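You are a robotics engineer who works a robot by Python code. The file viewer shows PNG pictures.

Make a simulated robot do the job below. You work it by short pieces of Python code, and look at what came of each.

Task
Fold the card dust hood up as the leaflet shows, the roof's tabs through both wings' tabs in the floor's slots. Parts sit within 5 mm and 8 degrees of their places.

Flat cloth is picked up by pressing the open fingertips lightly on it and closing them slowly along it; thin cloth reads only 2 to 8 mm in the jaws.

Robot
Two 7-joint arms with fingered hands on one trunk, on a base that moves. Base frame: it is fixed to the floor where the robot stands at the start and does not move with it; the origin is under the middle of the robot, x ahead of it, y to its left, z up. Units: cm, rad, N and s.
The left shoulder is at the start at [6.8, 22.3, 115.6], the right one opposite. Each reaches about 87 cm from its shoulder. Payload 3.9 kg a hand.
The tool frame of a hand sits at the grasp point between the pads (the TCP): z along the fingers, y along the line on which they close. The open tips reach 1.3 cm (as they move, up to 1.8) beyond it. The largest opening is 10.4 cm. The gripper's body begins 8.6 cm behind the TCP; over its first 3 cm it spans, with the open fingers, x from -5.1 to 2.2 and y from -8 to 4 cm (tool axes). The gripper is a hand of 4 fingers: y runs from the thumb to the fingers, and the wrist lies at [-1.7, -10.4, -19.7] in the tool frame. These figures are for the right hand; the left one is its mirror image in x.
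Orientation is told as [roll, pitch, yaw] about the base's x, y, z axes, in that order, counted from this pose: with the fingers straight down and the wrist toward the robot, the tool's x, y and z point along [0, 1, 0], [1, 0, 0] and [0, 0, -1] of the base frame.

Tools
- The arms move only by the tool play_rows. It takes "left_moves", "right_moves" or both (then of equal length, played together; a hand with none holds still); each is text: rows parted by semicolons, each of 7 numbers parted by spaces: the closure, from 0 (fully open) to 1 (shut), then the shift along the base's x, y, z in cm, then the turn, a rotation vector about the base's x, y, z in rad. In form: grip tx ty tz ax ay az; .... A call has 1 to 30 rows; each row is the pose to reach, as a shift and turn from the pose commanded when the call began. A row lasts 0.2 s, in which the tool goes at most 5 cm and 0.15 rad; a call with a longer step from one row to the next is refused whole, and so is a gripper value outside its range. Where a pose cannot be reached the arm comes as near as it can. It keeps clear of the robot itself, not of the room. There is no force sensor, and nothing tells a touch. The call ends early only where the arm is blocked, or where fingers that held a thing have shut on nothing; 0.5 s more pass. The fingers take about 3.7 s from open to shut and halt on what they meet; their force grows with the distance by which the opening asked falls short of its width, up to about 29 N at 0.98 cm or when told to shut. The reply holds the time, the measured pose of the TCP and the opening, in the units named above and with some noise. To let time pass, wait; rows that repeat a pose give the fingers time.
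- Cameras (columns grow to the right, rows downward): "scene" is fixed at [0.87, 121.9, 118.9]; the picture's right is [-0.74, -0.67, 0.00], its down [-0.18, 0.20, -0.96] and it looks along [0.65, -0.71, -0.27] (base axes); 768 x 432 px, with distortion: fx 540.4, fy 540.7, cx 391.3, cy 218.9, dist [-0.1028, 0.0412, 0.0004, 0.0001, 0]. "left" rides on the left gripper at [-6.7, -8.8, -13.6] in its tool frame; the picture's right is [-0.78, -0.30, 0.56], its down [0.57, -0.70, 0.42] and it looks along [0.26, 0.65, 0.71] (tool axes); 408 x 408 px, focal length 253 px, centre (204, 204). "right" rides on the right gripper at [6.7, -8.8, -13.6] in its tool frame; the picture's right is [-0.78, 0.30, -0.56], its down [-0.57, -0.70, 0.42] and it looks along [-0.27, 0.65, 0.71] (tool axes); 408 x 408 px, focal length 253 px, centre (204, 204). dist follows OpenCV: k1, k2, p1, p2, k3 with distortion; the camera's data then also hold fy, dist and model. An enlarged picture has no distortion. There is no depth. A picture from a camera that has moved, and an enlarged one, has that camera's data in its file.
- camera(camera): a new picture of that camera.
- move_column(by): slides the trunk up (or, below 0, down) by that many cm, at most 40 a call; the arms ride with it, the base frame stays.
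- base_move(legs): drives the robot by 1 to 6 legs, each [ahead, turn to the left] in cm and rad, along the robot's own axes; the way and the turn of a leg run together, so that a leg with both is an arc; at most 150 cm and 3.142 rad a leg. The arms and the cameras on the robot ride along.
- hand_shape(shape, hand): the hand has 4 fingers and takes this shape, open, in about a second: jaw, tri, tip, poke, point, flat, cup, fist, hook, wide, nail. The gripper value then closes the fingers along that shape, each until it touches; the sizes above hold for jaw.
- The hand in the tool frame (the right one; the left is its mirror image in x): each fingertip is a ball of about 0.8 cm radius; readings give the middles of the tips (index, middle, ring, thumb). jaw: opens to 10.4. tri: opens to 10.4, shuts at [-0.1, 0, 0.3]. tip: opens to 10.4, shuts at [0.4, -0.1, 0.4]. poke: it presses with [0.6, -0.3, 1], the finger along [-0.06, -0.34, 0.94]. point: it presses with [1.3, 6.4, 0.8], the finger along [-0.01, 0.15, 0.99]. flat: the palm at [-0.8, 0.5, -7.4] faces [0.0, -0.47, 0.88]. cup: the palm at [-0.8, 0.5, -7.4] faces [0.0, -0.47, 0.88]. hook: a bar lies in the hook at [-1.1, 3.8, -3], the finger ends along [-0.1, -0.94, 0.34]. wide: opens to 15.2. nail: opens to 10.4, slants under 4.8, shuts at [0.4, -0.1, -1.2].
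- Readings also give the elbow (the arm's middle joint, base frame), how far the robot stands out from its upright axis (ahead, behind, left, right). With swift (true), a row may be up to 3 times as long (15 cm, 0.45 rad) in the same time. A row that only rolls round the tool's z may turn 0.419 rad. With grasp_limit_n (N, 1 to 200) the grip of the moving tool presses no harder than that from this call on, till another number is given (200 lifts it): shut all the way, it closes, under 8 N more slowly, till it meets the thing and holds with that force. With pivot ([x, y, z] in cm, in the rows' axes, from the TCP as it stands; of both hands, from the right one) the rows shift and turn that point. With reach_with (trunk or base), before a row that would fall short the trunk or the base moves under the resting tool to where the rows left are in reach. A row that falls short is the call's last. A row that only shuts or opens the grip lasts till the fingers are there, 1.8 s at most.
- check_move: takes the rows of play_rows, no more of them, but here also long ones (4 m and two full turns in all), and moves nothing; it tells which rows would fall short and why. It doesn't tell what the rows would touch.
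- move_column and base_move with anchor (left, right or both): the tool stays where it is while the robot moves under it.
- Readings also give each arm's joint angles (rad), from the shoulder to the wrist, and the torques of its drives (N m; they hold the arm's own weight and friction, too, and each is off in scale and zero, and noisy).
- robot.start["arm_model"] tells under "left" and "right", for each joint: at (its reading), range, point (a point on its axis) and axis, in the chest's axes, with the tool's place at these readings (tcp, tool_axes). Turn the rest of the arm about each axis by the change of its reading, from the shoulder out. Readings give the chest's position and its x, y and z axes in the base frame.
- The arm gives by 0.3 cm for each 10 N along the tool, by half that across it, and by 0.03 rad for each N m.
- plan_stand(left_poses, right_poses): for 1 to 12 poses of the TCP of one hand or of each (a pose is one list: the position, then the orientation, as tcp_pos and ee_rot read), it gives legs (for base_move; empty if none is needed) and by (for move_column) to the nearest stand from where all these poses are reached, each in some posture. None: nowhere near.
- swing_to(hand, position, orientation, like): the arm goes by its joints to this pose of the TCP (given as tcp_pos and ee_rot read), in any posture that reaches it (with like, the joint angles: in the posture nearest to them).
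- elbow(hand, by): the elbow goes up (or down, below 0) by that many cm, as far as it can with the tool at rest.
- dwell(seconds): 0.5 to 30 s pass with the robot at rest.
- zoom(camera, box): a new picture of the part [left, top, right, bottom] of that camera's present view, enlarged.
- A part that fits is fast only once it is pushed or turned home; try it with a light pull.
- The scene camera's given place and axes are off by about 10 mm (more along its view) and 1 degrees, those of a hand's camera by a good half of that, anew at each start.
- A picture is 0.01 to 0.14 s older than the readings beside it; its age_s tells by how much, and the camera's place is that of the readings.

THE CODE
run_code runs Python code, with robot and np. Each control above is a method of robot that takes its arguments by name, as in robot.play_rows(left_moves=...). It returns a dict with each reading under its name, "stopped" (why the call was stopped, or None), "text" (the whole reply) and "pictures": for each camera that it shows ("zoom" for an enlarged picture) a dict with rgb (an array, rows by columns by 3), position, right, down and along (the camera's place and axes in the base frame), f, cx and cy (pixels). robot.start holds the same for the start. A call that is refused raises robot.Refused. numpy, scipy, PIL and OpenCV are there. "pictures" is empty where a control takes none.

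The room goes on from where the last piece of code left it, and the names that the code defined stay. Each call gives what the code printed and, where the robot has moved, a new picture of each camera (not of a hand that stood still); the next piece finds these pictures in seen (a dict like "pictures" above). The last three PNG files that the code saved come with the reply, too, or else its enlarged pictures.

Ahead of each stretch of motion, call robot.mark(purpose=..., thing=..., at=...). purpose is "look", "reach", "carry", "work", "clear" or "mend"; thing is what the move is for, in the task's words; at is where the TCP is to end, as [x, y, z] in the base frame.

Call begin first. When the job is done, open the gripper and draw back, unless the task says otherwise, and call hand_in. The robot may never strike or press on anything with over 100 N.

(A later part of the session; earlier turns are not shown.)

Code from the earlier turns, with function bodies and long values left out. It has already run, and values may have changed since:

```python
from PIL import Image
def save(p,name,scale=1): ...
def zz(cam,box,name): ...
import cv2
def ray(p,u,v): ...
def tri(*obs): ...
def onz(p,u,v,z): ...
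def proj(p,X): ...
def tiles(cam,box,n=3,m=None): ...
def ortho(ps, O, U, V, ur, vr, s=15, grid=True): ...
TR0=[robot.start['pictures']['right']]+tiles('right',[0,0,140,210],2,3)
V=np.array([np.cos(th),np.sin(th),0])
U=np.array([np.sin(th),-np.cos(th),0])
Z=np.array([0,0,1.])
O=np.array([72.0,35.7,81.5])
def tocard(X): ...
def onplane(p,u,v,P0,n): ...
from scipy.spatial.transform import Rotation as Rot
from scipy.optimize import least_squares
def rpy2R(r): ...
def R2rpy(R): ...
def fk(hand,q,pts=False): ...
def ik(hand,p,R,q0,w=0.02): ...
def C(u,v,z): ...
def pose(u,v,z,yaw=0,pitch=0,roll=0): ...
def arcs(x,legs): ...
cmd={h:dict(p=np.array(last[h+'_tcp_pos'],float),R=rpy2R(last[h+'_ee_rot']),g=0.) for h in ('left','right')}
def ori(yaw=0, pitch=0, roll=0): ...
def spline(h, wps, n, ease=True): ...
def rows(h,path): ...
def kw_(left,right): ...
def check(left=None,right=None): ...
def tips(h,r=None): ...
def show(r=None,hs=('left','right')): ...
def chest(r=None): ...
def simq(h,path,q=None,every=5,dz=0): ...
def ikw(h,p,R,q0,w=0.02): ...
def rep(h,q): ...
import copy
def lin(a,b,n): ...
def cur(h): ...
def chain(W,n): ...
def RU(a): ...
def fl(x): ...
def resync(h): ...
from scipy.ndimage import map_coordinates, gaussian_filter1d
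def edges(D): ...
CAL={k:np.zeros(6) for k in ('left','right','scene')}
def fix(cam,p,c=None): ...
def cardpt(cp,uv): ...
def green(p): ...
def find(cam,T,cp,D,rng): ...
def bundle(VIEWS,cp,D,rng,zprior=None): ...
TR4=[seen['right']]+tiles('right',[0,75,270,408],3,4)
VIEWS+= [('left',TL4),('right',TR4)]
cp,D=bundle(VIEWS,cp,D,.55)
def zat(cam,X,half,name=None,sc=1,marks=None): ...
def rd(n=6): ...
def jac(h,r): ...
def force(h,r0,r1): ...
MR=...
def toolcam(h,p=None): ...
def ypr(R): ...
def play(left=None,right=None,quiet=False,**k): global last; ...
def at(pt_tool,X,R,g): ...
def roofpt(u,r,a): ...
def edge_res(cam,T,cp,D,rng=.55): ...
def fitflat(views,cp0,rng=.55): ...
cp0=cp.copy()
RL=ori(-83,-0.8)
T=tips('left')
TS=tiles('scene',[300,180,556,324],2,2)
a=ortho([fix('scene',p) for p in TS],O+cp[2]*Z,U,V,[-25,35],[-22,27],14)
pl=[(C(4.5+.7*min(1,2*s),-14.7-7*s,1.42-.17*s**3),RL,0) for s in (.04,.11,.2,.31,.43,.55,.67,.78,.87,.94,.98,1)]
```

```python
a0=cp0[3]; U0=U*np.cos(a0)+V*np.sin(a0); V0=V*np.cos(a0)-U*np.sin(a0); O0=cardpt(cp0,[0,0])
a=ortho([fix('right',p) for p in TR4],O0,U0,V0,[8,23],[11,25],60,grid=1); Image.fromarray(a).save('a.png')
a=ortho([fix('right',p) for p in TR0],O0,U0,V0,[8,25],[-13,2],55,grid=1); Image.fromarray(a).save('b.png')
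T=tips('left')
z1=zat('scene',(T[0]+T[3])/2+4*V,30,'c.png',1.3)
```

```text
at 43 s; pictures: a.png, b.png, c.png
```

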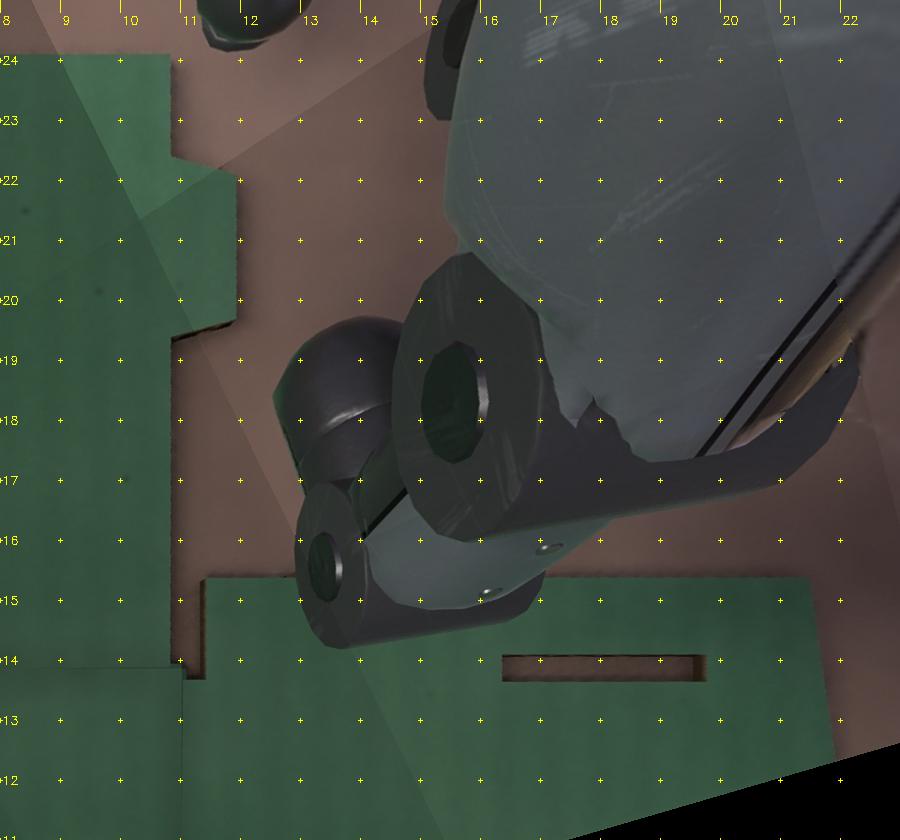

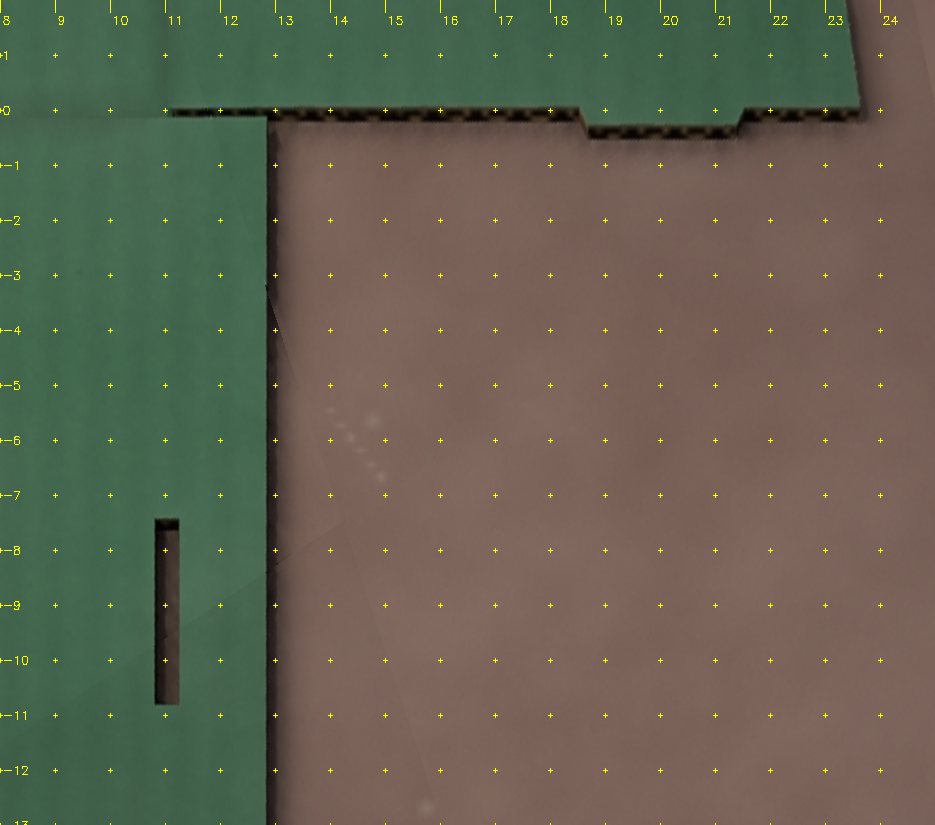

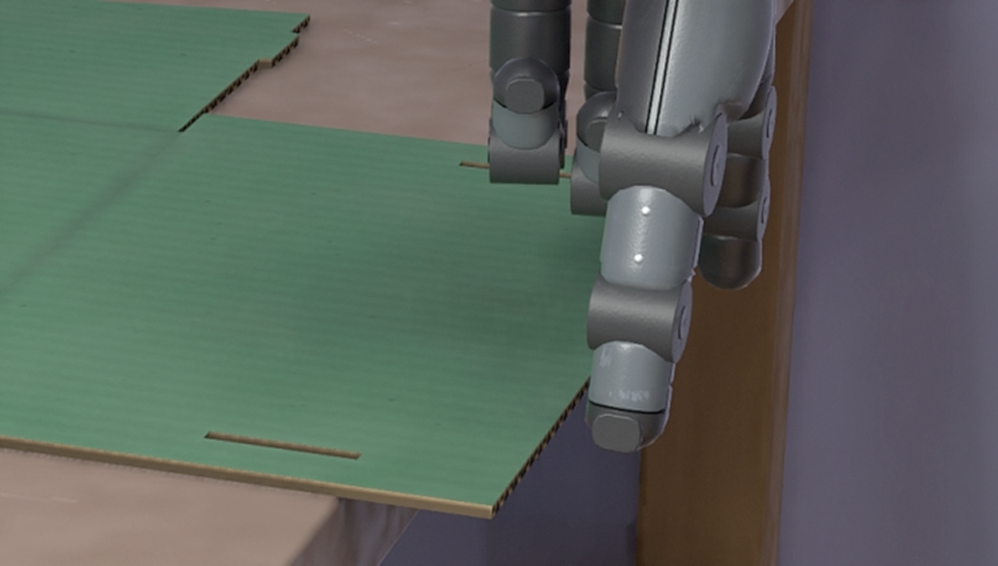

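```python
def mir(P): return [(-x,y) for x,y in P][::-1]
wingR=[(11,0.18),(18.5,0.18),(18.65,-0.15),(21.35,-0.15),(21.5,0.18),(23.6,0.18),(21.42,15.5),(11.4,15.5),(11.4,13.8),(11,13.8)]
slotW=[(16.3,13.78),(16.3,14.22),(19.7,14.22),(19.7,13.78)]
slotF=[(10.78,-10.7),(10.78,-7.3),(11.22,-7.3),(11.22,-10.7)]
rh=[(10.8,14),(10.8,19.5),(11.92,19.8),(11.92,22.2),(10.8,22.5),(10.8,24.2)]
PAN={'back':[[(-11,0),(11,0),(11,14),(-11,14)]],'floor':[[(-12.8,0),(-12.8,-14),(12.8,-14),(12.8,0),(11,0),(-11,0)],slotF,mir(slotF)],
     'roof':[rh+mir(rh)],'wl':[mir(wingR),mir(slotW)],'wr':[wingR,slotW]}
def ishinge(a,b): return (abs(a[0])==11 and a[0]==b[0]) or (a[1]==b[1] and a[1] in (0,14) and a[0]*b[0]<0)
BM=np.array([U,V,Z]).T
# state: u,v,z of the floor crease's middle (mid thickness), yaw, tilt of back about u, roll about v, then folds floor, roof, wl, wr (deg)
def frames(s):
    Rb=BM@Rot.from_euler('ZYX',np.radians([s[3],s[5],s[4]])).as_matrix(); t=C(*s[:3]); F={'back':(Rb,t)}
    for k,ax,p,a in (('floor',[-1,0,0],[0,0,0],s[6]),('roof',[1,0,0],[0,14,0],s[7]),('wl',[0,1,0],[-11,0,0],s[8]),('wr',[0,-1,0],[11,0,0],s[9])):
        R=Rot.from_rotvec(np.array(ax)*np.radians(a)).as_matrix(); p=np.array(p,float); F[k]=(Rb@R,t+Rb@(p-R@p))
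    return F
def PT(s,k,x,y,z=0): R,t=frames(s)[k]; return R@np.array([x,y,z])+t
from matplotlib.path import Path
def hidden(F,k,X,cam):
    h=np.zeros(len(X),bool)
    for j,(R,t) in F.items():
        if j==k: continue
        c=R.T@(cam-t); x=(X-t)@R; lam=c[2]/(c[2]-x[:,2]+1e-12); P=c+(x-c)*lam[:,None]
        h|=(lam>0)&(lam<.998)&Path(PAN[j][0]).contains_points(P[:,:2])
    return h
def samples(s,p,step=.5):
    F=frames(s); out=[]
    for k,polys in PAN.items():
        R,t=F[k]; side=np.sign((R.T@(p['position']-t))[2]); L=[];N=[]
        for P in polys:
            for a,b in zip(P,P[1:]+P[:1]):
                if ishinge(a,b): continue
                a=np.array(a,float);b=np.array(b,float);l=np.linalg.norm(b-a)
                if l<.9: continue
                d=(b-a)/l
                for x in np.arange(.35,l-.3,step): L.append([*(a+x*d),.15*side]); N.append([d[1],-d[0],0])
        if not L: continue
        L=np.array(L);N=np.array(N);X=L@R.T+t; ok=~hidden(F,k,X,p['position'])&((X-p['position'])@p['along']>2)
        out+=[(k,l,n) for l,n in zip(L[ok],N[ok])]
    return out,F
def match(s,p,rng):
    S,F=samples(s,p); f=p['rgb'].astype(float); g=cv2.GaussianBlur((f[...,1]-f[...,0])/(f[...,1]+f[...,0]+20),(0,0),.7); h,w=g.shape; ob=[]
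    for k,l,n in S:
        R,t=F[k]; X=R@l+t; q,qt,qn=proj(p,[X,X+.1*R@np.array([-n[1],n[0],0]),X+.1*R@n])
        if not(3<q[0]<w-3 and 3<q[1]<h-3): continue
        tt=(qt-q)/np.linalg.norm(qt-q); nn=np.array([tt[1],-tt[0]]); nn*=np.sign(nn@(qn-q)); sc=p['f']/((X-p['position'])@p['along'])
        m=min(rng*sc+4,90); d=np.arange(-m,m,.5); Q=q+d[:,None]*nn
        pr=map_coordinates(g,[Q[:,1]-.5,Q[:,0]-.5],order=1,cval=np.nan)
        i=np.where((pr[6:-4]>=.07)&(pr[7:-3]<.07)&(pr[:-10]>.1)&(pr[10:]<.04))[0]+6
        if len(i)==0: continue
        i=i[np.argmin(abs(d[i]))]; dd=d[i]+.5*(pr[i]-.07)/(pr[i]-pr[i+1]); ob.append((k,l,q+dd*nn,nn,sc))
    return ob
def fit(s,pics,free,rngs=(.8,.4,.2),pts=(),verbose=True):
    s=np.array(s,float); free=list(free)
    for rng in rngs:
        G=[]
        for p in pics:
            ob=match(s,p,rng)
            for k in PAN:
                o=[x for x in ob if x[0]==k]
                if o: G.append((p,k)+tuple(np.array([x[j] for x in o]) for j in (1,2,3,4)))
        s0=s.copy(); sg=np.array([3,3,3,15,15,15,30,30,30,30])[free]
        def f(x):
            t=s0.copy(); t[free]=x; F=frames(t)
            r=[((proj(p,L@F[k][0].T+F[k][1])-Q)*N).sum(1)/sc for p,k,L,Q,N,sc in G]
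            for p,k,l,q in pts:
                X=F[k][0]@np.array(l)+F[k][1]; r.append((proj(p,X)-q)/p['f']*((X-p['position'])@p['along']))
            return np.concatenate(r+[(x-s0[free])/sg*.05])
        o=least_squares(f,s0[free],loss='cauchy',f_scale=rng/5,max_nfev=30); s[free]=o.x
    if verbose:
        cnt={}; i=0
        for p,k,L,*_ in G: cnt.setdefault(k,[]).extend(o.fun[i:i+len(L)]); i+=len(L)
        print('state',s,{k:(len(v),round(float(np.median(np.abs(v))),3)) for k,v in cnt.items()})
    return s
def overlay(s,p,name,sc=1.3,marks=()):
    im=cv2.resize(p['rgb'].astype(np.uint8),None,fx=sc,fy=sc,interpolation=cv2.INTER_CUBIC); im=(255*(im/255.)**.8).astype(np.uint8)
    S,F=samples(s,p,.35)
    for k,l,n in S:
        q=proj(p,F[k][0]@l+F[k][1])*sc
        if abs(q).max()<5000: cv2.circle(im,(int(q[0]),int(q[1])),1,(255,40,40),-1)
    for m in marks:
        q=proj(p,m)*sc; cv2.drawMarker(im,(int(q[0]),int(q[1])),(255,255,0),cv2.MARKER_CROSS,9,1)
    Image.fromarray(im).save(name)
def shot(cam,box=None): 
    return fix(cam,robot.zoom(camera=cam,box=box)['pictures']['zoom'] if box else robot.camera(camera=cam)['pictures'][cam])
PS=shot('scene',[320,190,540,314]); PR=shot('right'); PL=shot('left')
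S=np.array([5.7,-7,.16,0,0,0,0,0,0,0.])
S=fit(S,[],[0,1,3],rngs=(5,),pts=[(PS,'floor',(-12.8,-14,.15),(633,274)),(PS,'wr',(23.6,.18,.15),(564,88)),(PS,'roof',(-10.8,24.2,.15),(55,179))])
S=fit(S,[PS,PR,PL],[0,1,3]); fit(S,[PS,PR,PL],[0,1,2,3,4]); overlay(S,PS,'a.png')
```

```text
Traceback (most recent call last):
  File "code36", line 18, in <module>
    from matplotlib.path import Path
ModuleNotFoundError: No module named 'matplotlib'
at 43 s; pictures: none, as the robot has not moved
```

```python
def inpoly(P,X):
    ins=np.zeros(len(X),bool)
    for (x1,y1),(x2,y2) in zip(P,P[1:]+P[:1]):
        if y1!=y2: ins^=((y1>X[:,1])!=(y2>X[:,1]))&(X[:,0]<x1+(x2-x1)*(X[:,1]-y1)/(y2-y1))
    return ins
def hidden(F,k,X,cam):
    h=np.zeros(len(X),bool)
    for j,(R,t) in F.items():
        if j==k: continue
        c=R.T@(cam-t); x=(X-t)@R; lam=c[2]/(c[2]-x[:,2]+1e-12); P=c+(x-c)*lam[:,None]
        h|=(lam>0)&(lam<.998)&inpoly(PAN[j][0],P[:,:2])
    return h
def samples(s,p,step=.5):
    F=frames(s); out=[]
    for k,polys in PAN.items():
        R,t=F[k]; side=np.sign((R.T@(p['position']-t))[2]); L=[];N=[]
        for P in polys:
            for a,b in zip(P,P[1:]+P[:1]):
                if ishinge(a,b): continue
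                a=np.array(a,float);b=np.array(b,float);l=np.linalg.norm(b-a)
                if l<.9: continue
                d=(b-a)/l
                for x in np.arange(.35,l-.3,step): L.append([*(a+x*d),.15*side]); N.append([d[1],-d[0],0])
        if not L: continue
        L=np.array(L);N=np.array(N);X=L@R.T+t; ok=~hidden(F,k,X,p['position'])&((X-p['position'])@p['along']>2)
        out+=[(k,l,n) for l,n in zip(L[ok],N[ok])]
    return out,F
def match(s,p,rng):
    S,F=samples(s,p); f=p['rgb'].astype(float); g=cv2.GaussianBlur((f[...,1]-f[...,0])/(f[...,1]+f[...,0]+20),(0,0),.7); h,w=g.shape; ob=[]
    for k,l,n in S:
        R,t=F[k]; X=R@l+t; q,qt,qn=proj(p,[X,X+.1*R@np.array([-n[1],n[0],0]),X+.1*R@n])
        if not(3<q[0]<w-3 and 3<q[1]<h-3): continue
        tt=(qt-q)/np.linalg.norm(qt-q); nn=np.array([tt[1],-tt[0]]); nn*=np.sign(nn@(qn-q)); sc=p['f']/((X-p['position'])@p['along'])
        m=min(rng*sc+4,90); d=np.arange(-m,m,.5); Q=q+d[:,None]*nn
        pr=map_coordinates(g,[Q[:,1]-.5,Q[:,0]-.5],order=1,cval=np.nan)
        i=np.where((pr[6:-4]>=.07)&(pr[7:-3]<.07)&(pr[:-10]>.1)&(pr[10:]<.04))[0]+6
        if len(i)==0: continue
        i=i[np.argmin(abs(d[i]))]; dd=d[i]+.5*(pr[i]-.07)/(pr[i]-pr[i+1]); ob.append((k,l,q+dd*nn,nn,sc))
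    return ob
def fit(s,pics,free,rngs=(.8,.4,.2),pts=(),verbose=True):
    s=np.array(s,float); free=list(free)
    for rng in rngs:
        G=[]
        for p in pics:
            ob=match(s,p,rng)
            for k in PAN:
                o=[x for x in ob if x[0]==k]
                if o: G.append((p,k)+tuple(np.array([x[j] for x in o]) for j in (1,2,3,4)))
        s0=s.copy(); sg=np.array([3,3,3,15,15,15,30,30,30,30])[free]
        def f(x):
            t=s0.copy(); t[free]=x; F=frames(t)
            r=[((proj(p,L@F[k][0].T+F[k][1])-Q)*N).sum(1)/sc for p,k,L,Q,N,sc in G]
            for p,k,l,q in pts:
                X=F[k][0]@np.array(l)+F[k][1]; r.append((proj(p,X)-q)/p['f']*((X-p['position'])@p['along']))
            return np.concatenate(r+[(x-s0[free])/sg*.05])
        o=least_squares(f,s0[free],loss='cauchy',f_scale=rng/5,max_nfev=30); s[free]=o.x
    if verbose:
        cnt={}; i=0
        for p,k,L,*_ in G: cnt.setdefault(k,[]).extend(o.fun[i:i+len(L)]); i+=len(L)
        print('state',s,{k:(len(v),round(float(np.median(np.abs(v))),3)) for k,v in cnt.items()})
    return s
def overlay(s,p,name,sc=1.3,marks=()):
    im=cv2.resize(p['rgb'].astype(np.uint8),None,fx=sc,fy=sc,interpolation=cv2.INTER_CUBIC); im=(255*(im/255.)**.8).astype(np.uint8)
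    S,F=samples(s,p,.35)
    for k,l,n in S:
        q=proj(p,F[k][0]@l+F[k][1])*sc
        if abs(q).max()<5000: cv2.circle(im,(int(q[0]),int(q[1])),1,(255,40,40),-1)
    for m in marks:
        q=proj(p,m)*sc; cv2.drawMarker(im,(int(q[0]),int(q[1])),(255,255,0),cv2.MARKER_CROSS,9,1)
    Image.fromarray(im).save(name)
def shot(cam,box=None): 
    return fix(cam,robot.zoom(camera=cam,box=box)['pictures']['zoom'] if box else robot.camera(camera=cam)['pictures'][cam])
PS=shot('scene',[320,190,540,314]); PR=shot('right'); PL=shot('left')
S=np.array([5.7,-7,.16,0,0,0,0,0,0,0.])
S=fit(S,[],[0,1,3],rngs=(5,),pts=[(PS,'floor',(-12.8,-14,.15),(633,274)),(PS,'wr',(23.6,.18,.15),(564,88)),(PS,'roof',(-10.8,24.2,.15),(55,179))])
S=fit(S,[PS,PR,PL],[0,1,3]); fit(S,[PS,PR,PL],[0,1,2,3,4]); overlay(S,PS,'a.png')
```

```text
state [ 6.05 -7.05  0.16  0.58  0.    0.    0.    0.    0.    0.  ] {}
state [ 6.01 -7.11  0.16  0.5   0.    0.    0.    0.    0.    0.  ] {'floor': (95, 0.018), 'roof': (115, 0.012), 'wl': (67, 0.01), 'wr': (71, 0.008)}
state [ 5.94 -7.13  0.19  0.5  -0.07  0.    0.    0.    0.    0.  ] {'floor': (95, 0.018), 'roof': (115, 0.008), 'wl': (67, 0.006), 'wr': (72, 0.009)}
at 45 s; pictures: a.png
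```

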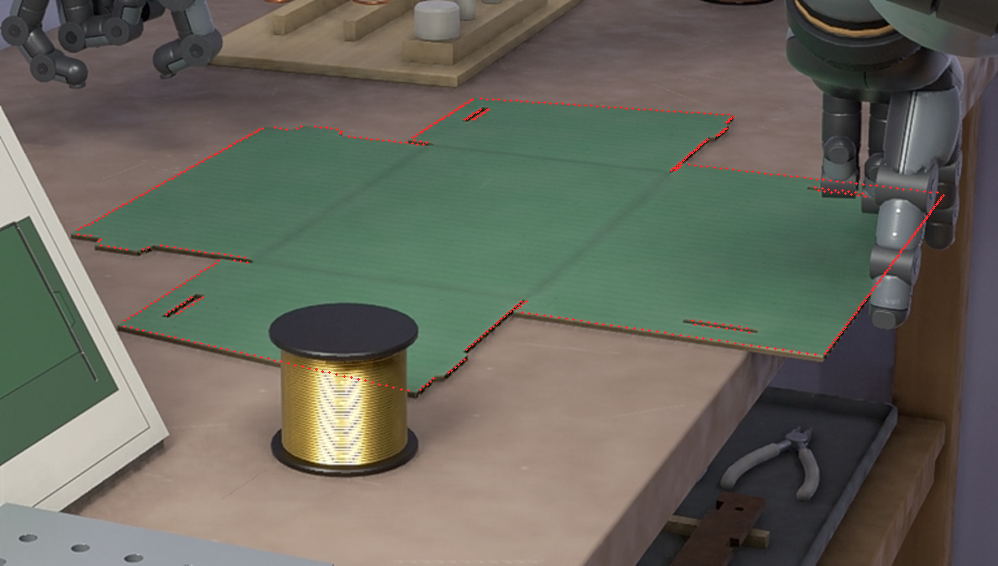

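```python
BI={'right':np.array([1.03,2.35,-0.76])}
Rr=ori(0,30)
pr=spline('right',[at(BI['right'],C(6.5,18.6,1.5),Rr,.62)],12); pr+=[pr[-1]]*3
pl=spline('left',[(C(5.2,-21.5,2.4),RL,0),(C(5.2,-19.8,2.3),RL,0)],8); pl+=lin(pl[-1],(C(5.2,-19.8,1.27),RL,0),7)
robot.mark(purpose='work',thing='roof',at=fl(pr[-1][0]))
check(pl,pr); play(pl,pr)
PS=shot('scene',[320,190,540,314]); PR=shot('right'); PL=shot('left')
S1=S.copy(); S1[2]+=.8; S1[4]=4.5
S1=fit(S1,[PS,PR,PL],[0,1,2,3,4],rngs=(2,1,.4)); S1=fit(S1,[PS,PR,PL],range(10),rngs=(.4,.2)); overlay(S1,PS,'a.png'); print(tocard(PT(S1,'roof',0,24.2,-.15)))
```

```text
every row is in reach
left fingertips at the last pose, as now bent (base frame): [[55.6, 19.3, 82.6], [55.3, 25.9, 87.4], [56.9, 27.0, 88.2], [52.1, 30.6, 82.7]]
right fingertips at the last pose, as now bent (base frame): [[92.1, 34.8, 83.3], [91.9, 32.6, 87.7], [92.5, 30.8, 88.6], [87.9, 32.6, 86.0]]
t 48.1 stopped None chest z 130.53
left tcp [  5.32 -19.65   1.49] cmd [  5.2  -19.8    1.27] ypr [-82.82  -0.74  -0.29] rot err [-0.06  0.28  0.18] w 9.43 g 0.0
   tips [[-1.12, 5.78, 0.29], [1.05, -0.4, -4.61], [3.07, -0.74, -5.51], [-0.01, -6.0, 0.08]] index [ 11.2  -20.04   1.28] thumb [ -0.63 -20.41   1.33]
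   q [0.183, 0.824, -1.339, 2.234, 0.363, -0.798, -0.019] tau [5.28, 1.83, 2.96, 6.34, -0.95, 0.54, -0.07] elbow [-37.73 -31.03  28.02]
right tcp [ 7.47 16.26  1.87] cmd [ 7.53 16.18  2.02] ypr [ 0.14 29.56 -0.34] rot err [-0.16 -0.5   0.31] w 3.94 g 0.62
   tips [[0.98, 2.55, -1.22], [-1.07, -0.24, -4.61], [-3.03, -0.67, -5.45], [0.08, -2.73, -1.34]] index [ 6.48 19.07  1.67] thumb [ 7.39 14.54  4.38]
   q [0.902, 0.195, -0.977, 0.906, 0.78, -1.274, 0.777] tau [17.03, 1.81, 4.93, 5.65, -0.85, 0.16, -0.15] elbow [ 25.71 -12.78  32.48]
left by camera [  5.33 -19.79   1.5 ] [-82.78  -0.77  -0.24]
right by camera [ 7.36 16.39  2.05] [ 0.19 29.6  -0.24]
state [ 5.83 -7.22  1.03  0.38  3.71  0.    0.    0.    0.    0.  ] {'floor': (127, 0.058), 'roof': (117, 0.047), 'wl': (70, 0.049), 'wr': (72, 0.015)}
state [ 5.96 -7.15  1.04  0.56  3.43  0.13 -1.15  0.27  0.04  0.13] {'floor': (126, 0.018), 'roof': (116, 0.029), 'wl': (66, 0.005), 'wr': (74, 0.006)}
[ 5.72 17.01  2.39]
at 48 s; pictures: scene, right, left, a.png
```

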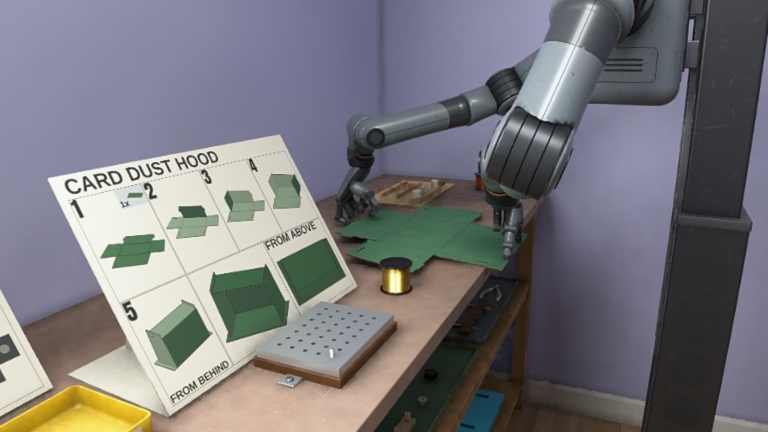

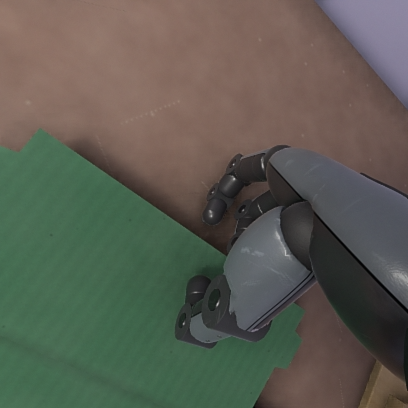

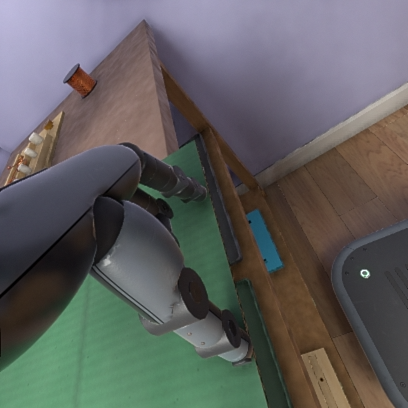

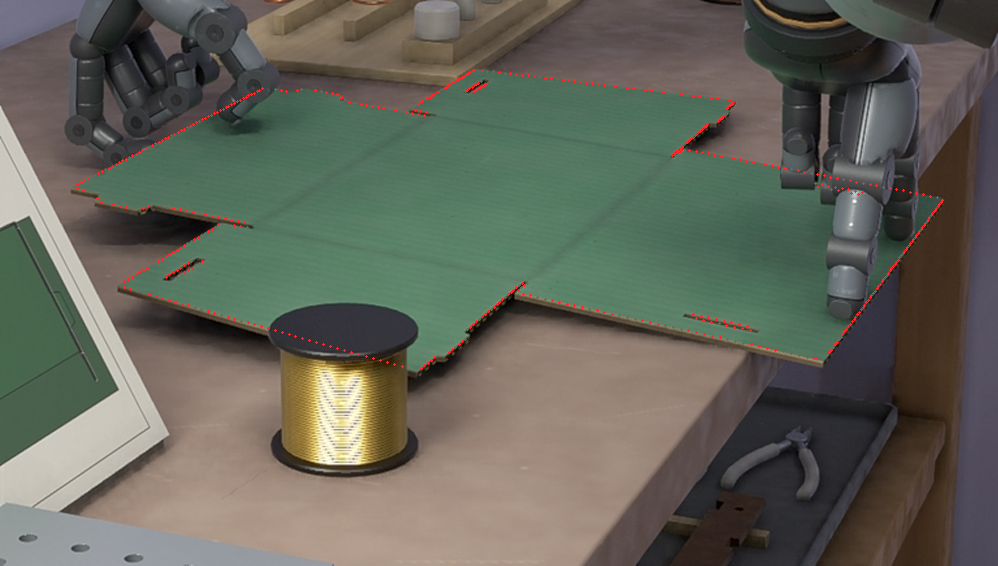

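```python
pr=spline('right',[at(BI['right'],C(8.5,18.2,1.36),Rr,.62),at(BI['right'],C(9.5,15.5,1.36),Rr,.62)],9)
pl=[(C(5.2,-19.8,1.2),RL,0)]*9
robot.mark(purpose='reach',thing='roof',at=fl(pr[-1][0]))
play(pl,pr,quiet=True)
PS=shot('scene',[320,190,540,314]); PR=shot('right'); PL=shot('left')
S1=fit(S1,[PS,PR,PL],range(10),rngs=(1,.4,.2)); overlay(S1,PS,'a.png'); print(tocard(PT(S1,'roof',0,24.2,-.15)))
```

```text
left by camera [  5.38 -19.84   1.63] [-82.8   -0.5   -0.21]
right by camera [10.6  13.26  1.92] [ 0.15 29.45 -0.31]
state [ 6.2  -7.66  1.06 -0.08  1.81  0.2  -3.56 -0.26 -0.09  0.1 ] {'floor': (149, 0.012), 'roof': (107, 0.022), 'wl': (66, 0.007), 'wr': (88, 0.007)}
[ 6.24 16.53  1.63]
at 51 s; pictures: scene, right, left, a.png
```

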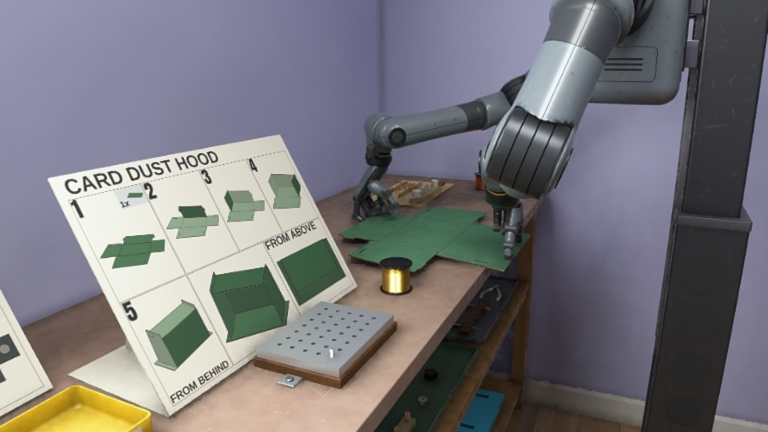

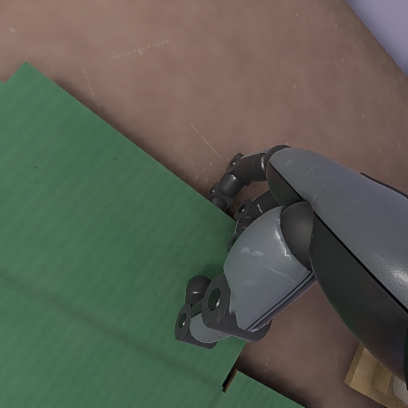

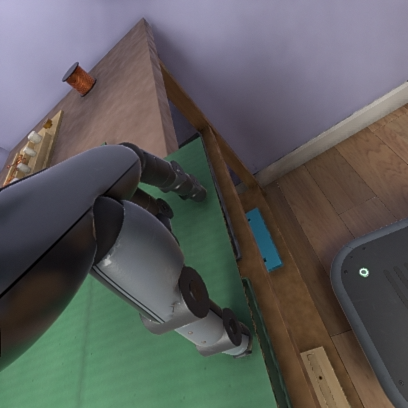

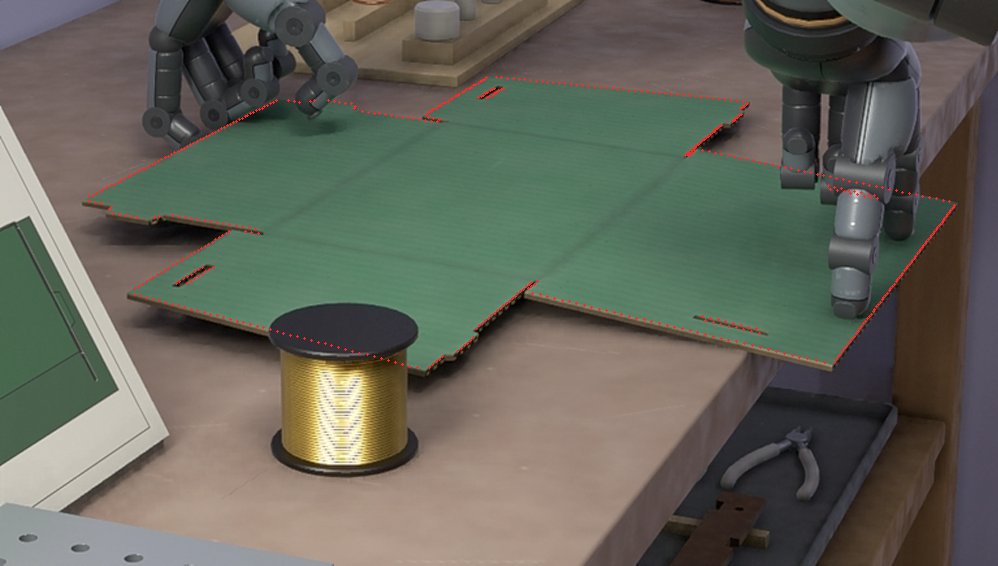

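```python
show()
p,R=toolcam('right'); Xb=p+R@BI['right']; print(tocard(Xb))
z1=zat('scene',Xb,20,'a.png',1.3,[Xb]); z3=zat('right',Xb,34,'c.png',2,[Xb])
PS=shot('scene',[320,190,540,314]); PR=shot('right'); PL=shot('left')
S1=fit(S1,[PS,PR,PL],range(10),rngs=(1,.4,.2)); print(tocard(PT(S1,'roof',3,24.2,-.15))); overlay(S1,PR,'b.png',2)
```

```text
t 50.8 stopped None chest z 130.63
left tcp [  5.28 -19.66   1.5 ] cmd [  5.2 -19.8   1.2] ypr [-82.71  -0.4   -0.17] rot err [0.3  0.32 0.29] w 8.66 g 0.0
   tips [[-1.12, 5.78, 0.29], [1.05, -0.4, -4.61], [3.07, -0.74, -5.51], [-0.27, -5.74, 0.18]] index [ 11.16 -20.04   1.25] thumb [ -0.37 -20.66   1.28]
   q [0.183, 0.822, -1.339, 2.232, 0.36, -0.803, -0.016] tau [5.59, 1.69, 3.46, 5.92, -1.13, 0.52, -0.09] elbow [-37.6  -31.36  27.78]
right tcp [10.66 13.09  1.93] cmd [10.53 13.08  1.88] ypr [-0.03 29.45 -0.34] rot err [-0.13 -0.61  0.14] w 4.06 g 0.62
   tips [[1.0, 2.74, -1.15], [-1.13, -0.31, -4.52], [-3.03, -0.67, -5.45], [0.08, -2.73, -1.34]] index [ 9.66 16.04  1.58] thumb [10.57 11.37  4.44]
   q [0.773, 0.356, -0.972, 1.197, 0.742, -1.335, 0.841] tau [14.63, 0.31, 4.84, 5.81, -0.06, -0.16, -0.16] elbow [ 31.13 -15.05  30.67]
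[ 9.61 15.61  1.54]
state [ 6.02 -7.87  1.28 -0.06  1.99  0.23 -4.43 -1.27 -0.05  0.08] {'floor': (152, 0.016), 'roof': (108, 0.023), 'wl': (66, 0.009), 'wr': (90, 0.007)}
[ 9.04 16.32  1.73]
at 54 s; pictures: a.png, c.png, b.png
```

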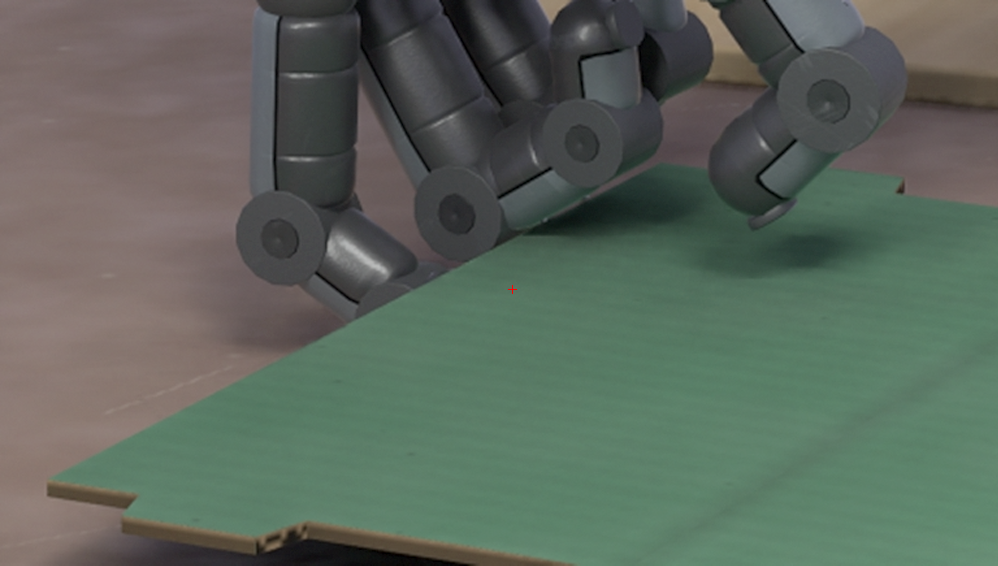

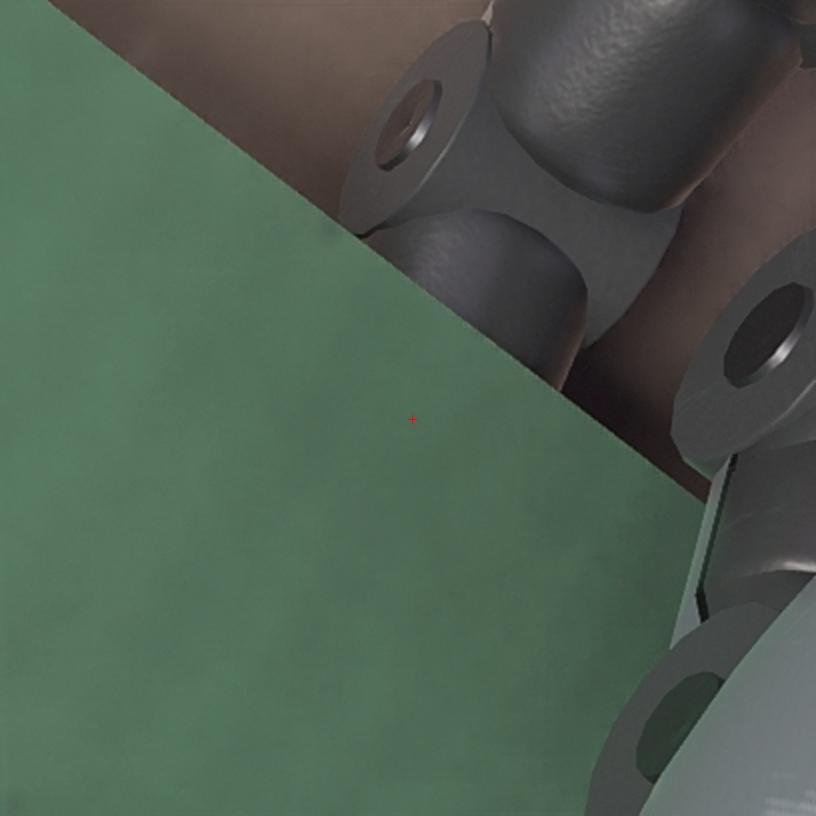

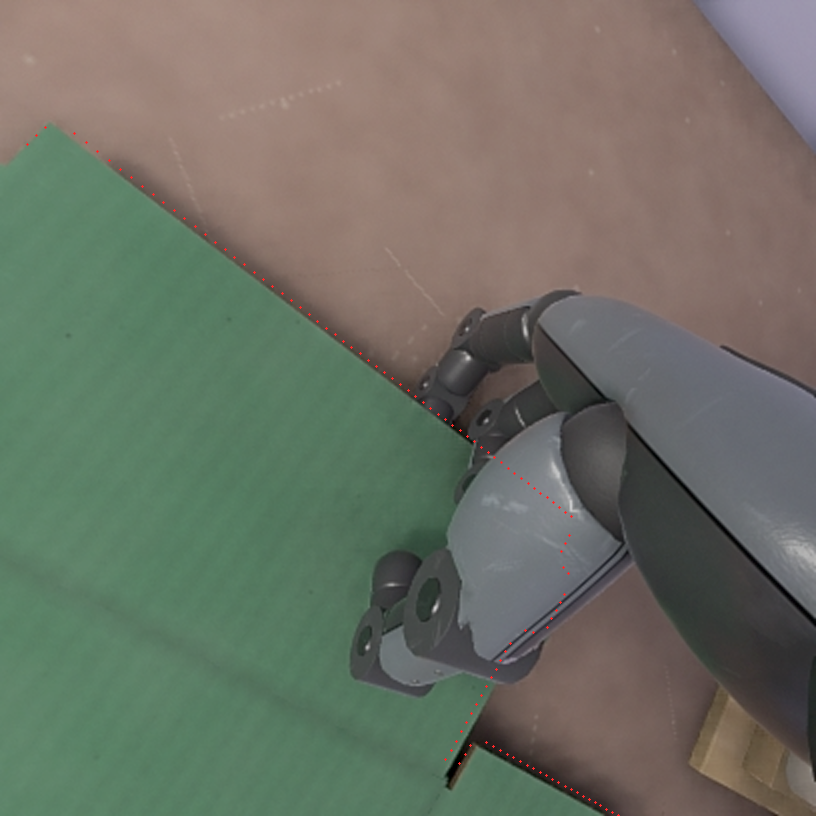

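```python
def intool(z,q,x,sc=1.3): return R.T@(onplane(z,q[0]/sc,q[1]/sc,p+R[:,0]*x,R[:,0])-p)
for n,q,x in (('iPIP',(279,238),2.05),('iDIP',(386,320),1.9),('mPIP',(456,214),-.2),('mDIP',(580,143),-.25),('mtip',(586,28),-1.1),('tDIP',(828,101),1.2),('tball',(755,168),.08)): print(n,intool(z1,q,x))
print(1.3*z1['f']/((Xb-z1['position'])@z1['along']))
```

```text
iPIP [ 2.05  5.51 -3.42]
iDIP [ 1.9   4.41 -1.29]
mPIP [-0.2   3.43 -2.37]
mDIP [-0.25  0.53 -2.49]
mtip [-1.1  -0.15 -4.23]
tDIP [ 1.2  -5.06 -1.23]
tball [ 0.08 -2.56 -0.74]
57.26344523330598
at 54 s; pictures: none, as the robot has not moved
```

```python
def orr(yaw,pitch,roll): return ori(yaw,pitch,roll)
Rr=ori(0,28,-15); print((Rr@np.array([-2.15,0,0]))@BM)
n=14
pr=[at(BI['right'],C(9.5,15.45,1.36+.25*s),ori(0,30-2*s,-15*s),.62) for s in (.15,.4,.7,.9,1)]; pr+=[pr[-1]]*(n-5)
LI=np.array([-1.15,5.8,0.]); RL2=ori(-45,-0.8)
pl=[cur('left')]*2+spline('left',[(C(5.2,-19.3,3.5),RL,0),(C(2,-12,5),ori(-62,-.8),0),at(LI,C(3,-0.3,4),RL2,0)],n-2,ease=False)
robot.mark(purpose='reach',thing='back',at=fl(pl[-1][0]))
check(pl,pr); play(pl,pr)
def look(s,free=range(10),rngs=(1,.4,.2),box=[320,180,540,304],cams=('right','left')):
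    global PS,PR,PL
    PS=shot('scene',box); PR=shot('right'); PL=shot('left')
    s=fit(s,[PS]+[{'right':PR,'left':PL}[c] for c in cams],free,rngs=rngs); overlay(s,PS,'a.png'); return s
S1=look(S1); print(tocard(PT(S1,'roof',3,24.2,-.15))); overlay(S1,PR,'b.png',2)
p,R=toolcam('right'); Xb=p+R@BI['right']; print(tocard(Xb))
```

```text
[2.08 0.26 0.49]
every row is in reach
left fingertips at the last pose, as now bent (base frame): [[71.7, 33.2, 85.0], [68.1, 37.7, 90.1], [68.8, 39.5, 90.9], [63.1, 39.0, 85.2]]
right fingertips at the last pose, as now bent (base frame): [[89.9, 31.2, 83.4], [89.4, 29.8, 88.2], [90.2, 28.4, 89.4], [85.7, 29.0, 86.2]]
t 57.6 stopped None chest z 130.64
left tcp [-1.83 -3.4   3.99] cmd [-1.91 -3.59  3.92] ypr [-45.12  -0.63  -0.63] rot err [-0.47  0.45 -0.13] w 9.81 g 0.0
   tips [[-1.09, 5.77, 0.41], [1.05, -0.4, -4.61], [3.07, -0.74, -5.51], [-0.01, -6.0, 0.14]] index [ 3.03 -0.1   3.66] thumb [-6.07 -7.64  3.78]
   q [0.113, 0.787, -0.958, 2.114, 0.286, -0.869, 0.4] tau [7.7, 2.83, 4.95, 7.19, -1.17, 0.78, 0.0] elbow [-37.5  -32.23  27.27]
right tcp [10.75 13.15  2.23] cmd [10.69 13.16  2.3 ] ypr [  0.03  27.67 -15.07] rot err [ 0.03 -0.33  0.06] w 3.94 g 0.62
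   tips [[1.0, 2.7, -1.17], [-1.07, -0.32, -4.62], [-3.03, -0.67, -5.45], [0.08, -2.73, -1.34]] index [ 9.48 15.94  1.75] thumb [10.33 11.32  4.63]
   q [0.846, 0.295, -1.103, 1.145, 0.635, -1.431, 0.827] tau [16.34, 0.9, 5.78, 5.26, -0.99, 0.08, -0.16] elbow [ 28.76 -13.98  31.48]
left by camera [-1.79 -3.48  4.01] [-45.09  -0.59  -0.46]
right by camera [10.72 13.26  2.45] [  0.13  27.49 -15.12]
state [ 5.86 -8.04  0.84  0.37  3.86  0.13 -0.13 -0.88 -0.32 -0.01] {'floor': (133, 0.006), 'roof': (131, 0.022), 'wl': (94, 0.019), 'wr': (119, 0.018)}
[ 8.7  16.14  2.15]
[ 9.52 15.56  1.78]
at 58 s; pictures: scene, right, left, a.png, b.png
```

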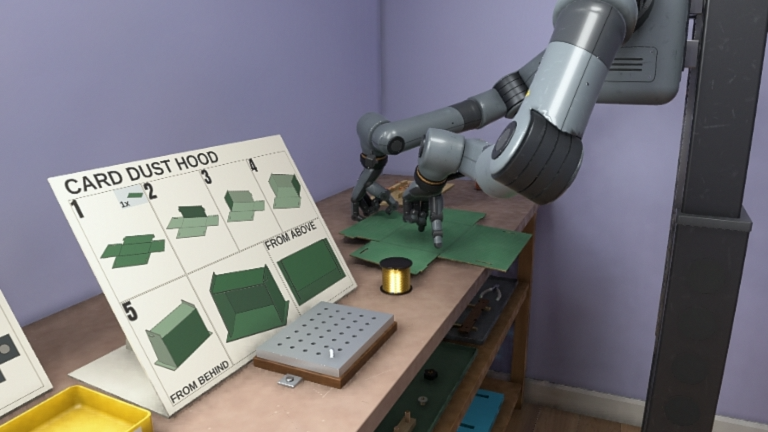

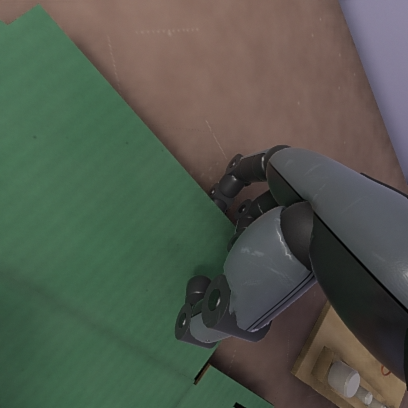

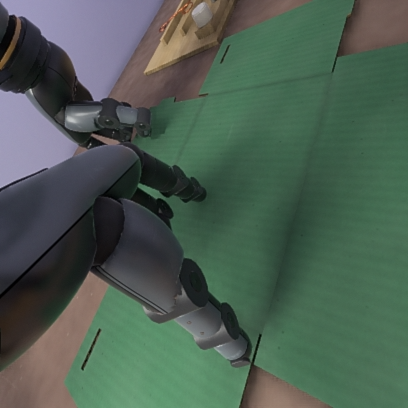

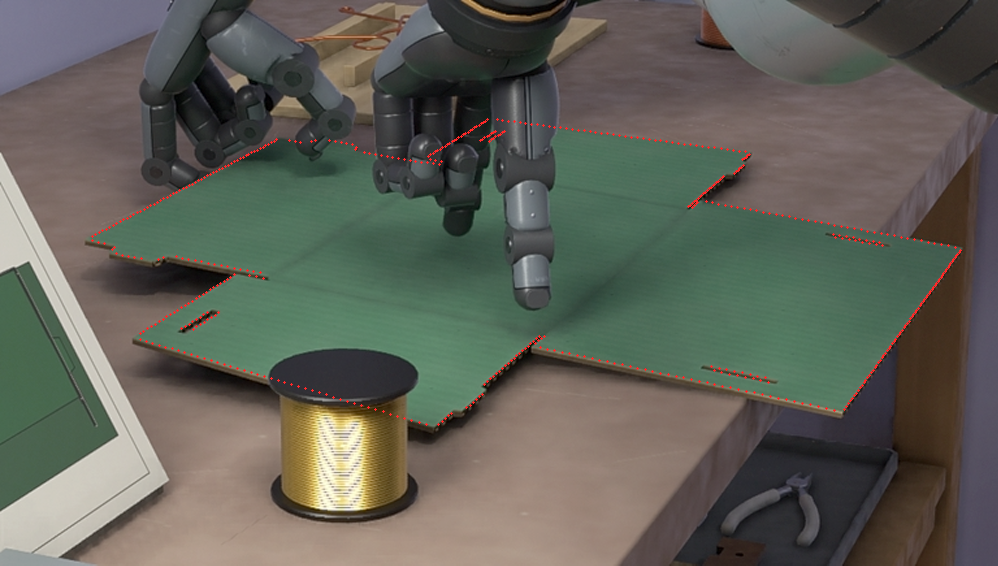

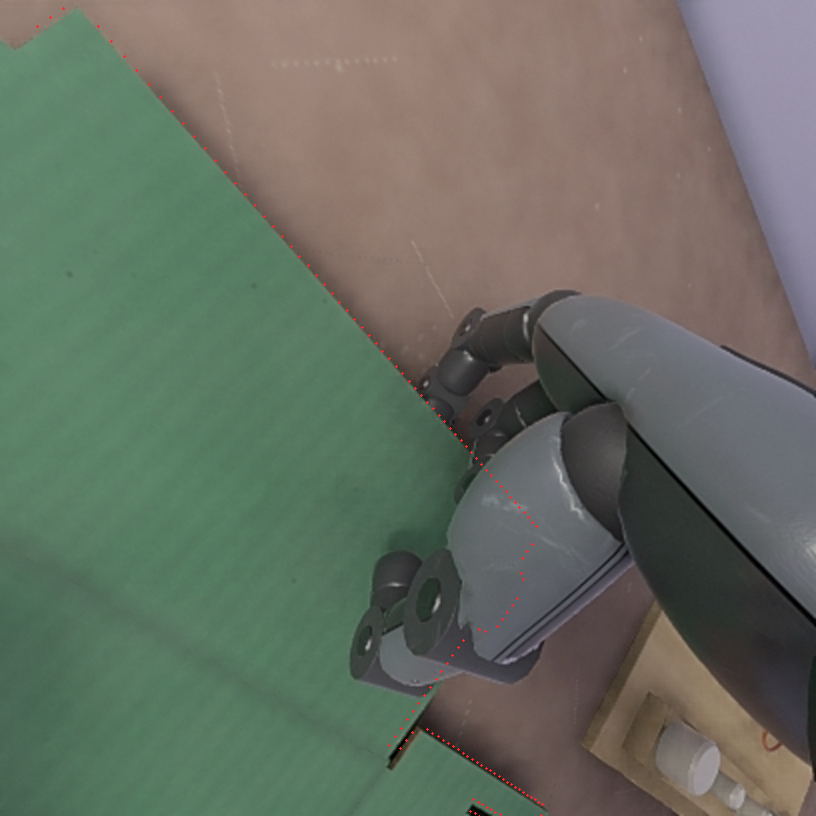

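```python
PSs=[shot('scene',b) for b in ([330,200,458,272],[420,205,548,277])]
S2=fit(S1,PSs+[PL],range(10),rngs=(.4,.2))
def camshift(s,p,rngs=(.5,.25)):
    d=np.zeros(3)
    for rng in rngs:
        q=dict(p); q['position']=p['position']+d; ob=match(s,q,rng); F=frames(s)
        X=np.array([F[k][0]@l+F[k][1] for k,l,*_ in ob]);Q=np.array([o[2] for o in ob]);N=np.array([o[3] for o in ob]);sc=np.array([o[4] for o in ob])
        o=least_squares(lambda d:np.r_[((proj(p,X-d)-Q)*N).sum(1)/sc,d*.02],d,loss='cauchy',f_scale=.06); d=o.x
    return d@BM,len(ob),np.median(abs(o.fun))
print('right cam shift',camshift(S2,PR)); print('left',camshift(S2,PL))
for dl in ([0,0,-.48],[0,.26,-.49]): print(dl,(R@np.array(dl)-ori(0,0)@np.array(dl))@BM)
CAL_old=copy.deepcopy(CAL)
cpn,Dn=bundle(VIEWS,cp0,D,.55,zprior=(0.78,.02)); CAL_new=copy.deepcopy(CAL); CAL.update(CAL_old)
for h in ('left','right'): print(h,'tool shift',MR[h]@(CAL_new[h]-CAL_old[h])[:3])
save(PR,'a.png',.2)
```

```text
state [ 5.86 -8.02  0.84  0.36  3.77  0.09 -0.27 -0.63 -0.15 -0.05] {'floor': (153, 0.01), 'roof': (96, 0.013), 'wl': (110, 0.014), 'wr': (111, 0.014)}
right cam shift (array([-0.21,  0.12, -0.13]), 61, np.float64(0.020221239188262206))
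left (array([-0.  , -0.03, -0.  ]), 122, np.float64(0.007322621002683153))
[0, 0, -0.48] [-0.13  0.21 -0.07]
[0, 0.26, -0.49] [-0.13  0.19 -0.19]
left 151 mad 0.004
left 52 mad 0.005
left 50 mad 0.003
left 80 mad 0.005
right 70 mad 0.004
right 70 mad 0.007
right 43 mad 0.004
scene 121 mad 0.005
left 39 mad 0.003
right 37 mad 0.004
card [-0.02  0.41  0.78] 0.5384091936938624 sd [0.15 0.15 0.02] D [12.78 14.06 10.8  24.15 15.44 23.58 21.4   0.15]
{'left': array([-0.14,  0.1 , -0.73,  0.53, -0.4 , -0.4 ]), 'right': array([ 0.13, -0.14, -0.73,  0.17,  0.05, -0.22]), 'scene': array([-0.07, -0.31, -0.69,  0.  ,  0.3 ,  0.73])}
left tool shift [ 0.02 -0.02 -0.46]
right tool shift [ 0.04 -0.03 -0.46]
at 58 s; pictures: a.png
```

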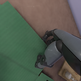

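```python
CAL.update(CAL_new); O=O+[0,0,.47]; BI['right']=np.array([1.05,2.42,-1.22])
print(tocard(cmd['right']['p']+cmd['right']['R']@BI['right']))
S=np.array([5.85,-8.03,.16,.36,0,0,0,0,0,0.])
def roofpose(a,r=9.6,x=3.7,g=.62):
    s=S.copy(); s[7]=a
    R=ori(0,np.interp(a,[15,70,105],[28,10,0]),np.interp(a,[60,95],[-15,-6]))
    return at(BI['right'],PT(s,'roof',x,14+r,-.9)-.1*V-.12*Z,R,g)
print(tocard(roofpose(15)[0]+roofpose(15)[1]@BI['right']))
pl=spline('left',[(C(-2.3,-3.4,0.8),RL2,0)],8); pr=lin(cur('right'),roofpose(15),8)
for a in (17,20,24,29,34,39,44,48,50): pr.append(roofpose(a)); pl.append(pl[-1])
robot.mark(purpose='work',thing='roof',at=fl(pr[-1][0]))
check(pl,pr); play(pl,pr)
S1=S.copy(); S1[7]=50; S1=look(S1); overlay(S1,PR,'b.png',2)
def inpanel(s,k,X): R,t=frames(s)[k]; return R.T@(X-t)
p,R=toolcam('right'); Xb=p+R@BI['right']; print(inpanel(S1,'roof',Xb))
```

```text
[ 9.36 15.72  1.49]
[ 9.4  15.4   1.66]
every row is in reach
left fingertips at the last pose, as now bent (base frame): [[72.5, 33.1, 82.5], [68.2, 38.1, 87.4], [68.9, 39.9, 88.2], [62.8, 39.8, 82.7]]
right fingertips at the last pose, as now bent (base frame): [[87.2, 30.3, 88.7], [85.8, 28.7, 93.2], [86.2, 27.1, 94.6], [82.4, 28.0, 90.6]]
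t 61.4 stopped None chest z 130.54
left tcp [-2.01 -3.4   1.16] cmd [-2.3 -3.4  0.8] ypr [-45.35  -1.49  -0.63] rot err [-0.88 -0.3  -0.36] w 9.91 g 0.0
   tips [[-1.19, 5.78, 0.31], [1.05, -0.4, -4.61], [3.07, -0.74, -5.51], [0.03, -6.37, -0.24]] index [ 2.95 -0.19  1.01] thumb [-6.56 -7.86  1.23]
   q [0.094, 0.771, -0.969, 2.047, 0.265, -0.794, 0.382] tau [6.01, 3.08, 3.83, 3.95, -0.89, 0.13, -0.03] elbow [-36.75 -32.61  26.39]
right tcp [10.65 10.1   6.45] cmd [10.75 10.18  6.64] ypr [  0.03  16.16 -14.95] rot err [ 0.15 -0.36  0.02] w 3.88 g 0.62
   tips [[0.99, 2.63, -1.21], [-1.07, -0.32, -4.62], [-3.03, -0.67, -5.45], [0.08, -2.73, -1.34]] index [ 9.38 12.88  6.6 ] thumb [10.23  7.83  8.43]
   q [0.737, 0.475, -1.117, 1.59, 0.433, -1.531, 1.03] tau [15.08, -1.11, 6.42, 6.92, -0.81, 0.0, -0.18] elbow [ 34.47 -16.06  29.82]
left by camera [-2.06 -3.4   1.13] [-45.37  -1.5   -0.51]
right by camera [10.54 10.32  6.63] [  0.03  16.11 -15.08]
state [ 5.81 -8.04  0.17  0.2   0.97  0.13  0.81 45.73 -0.22  0.08] {'floor': (134, 0.011), 'roof': (142, 0.047), 'wl': (92, 0.011), 'wr': (119, 0.029)}
[ 3.46 23.43 -0.63]
at 61 s; pictures: scene, right, left, a.png, b.png
```

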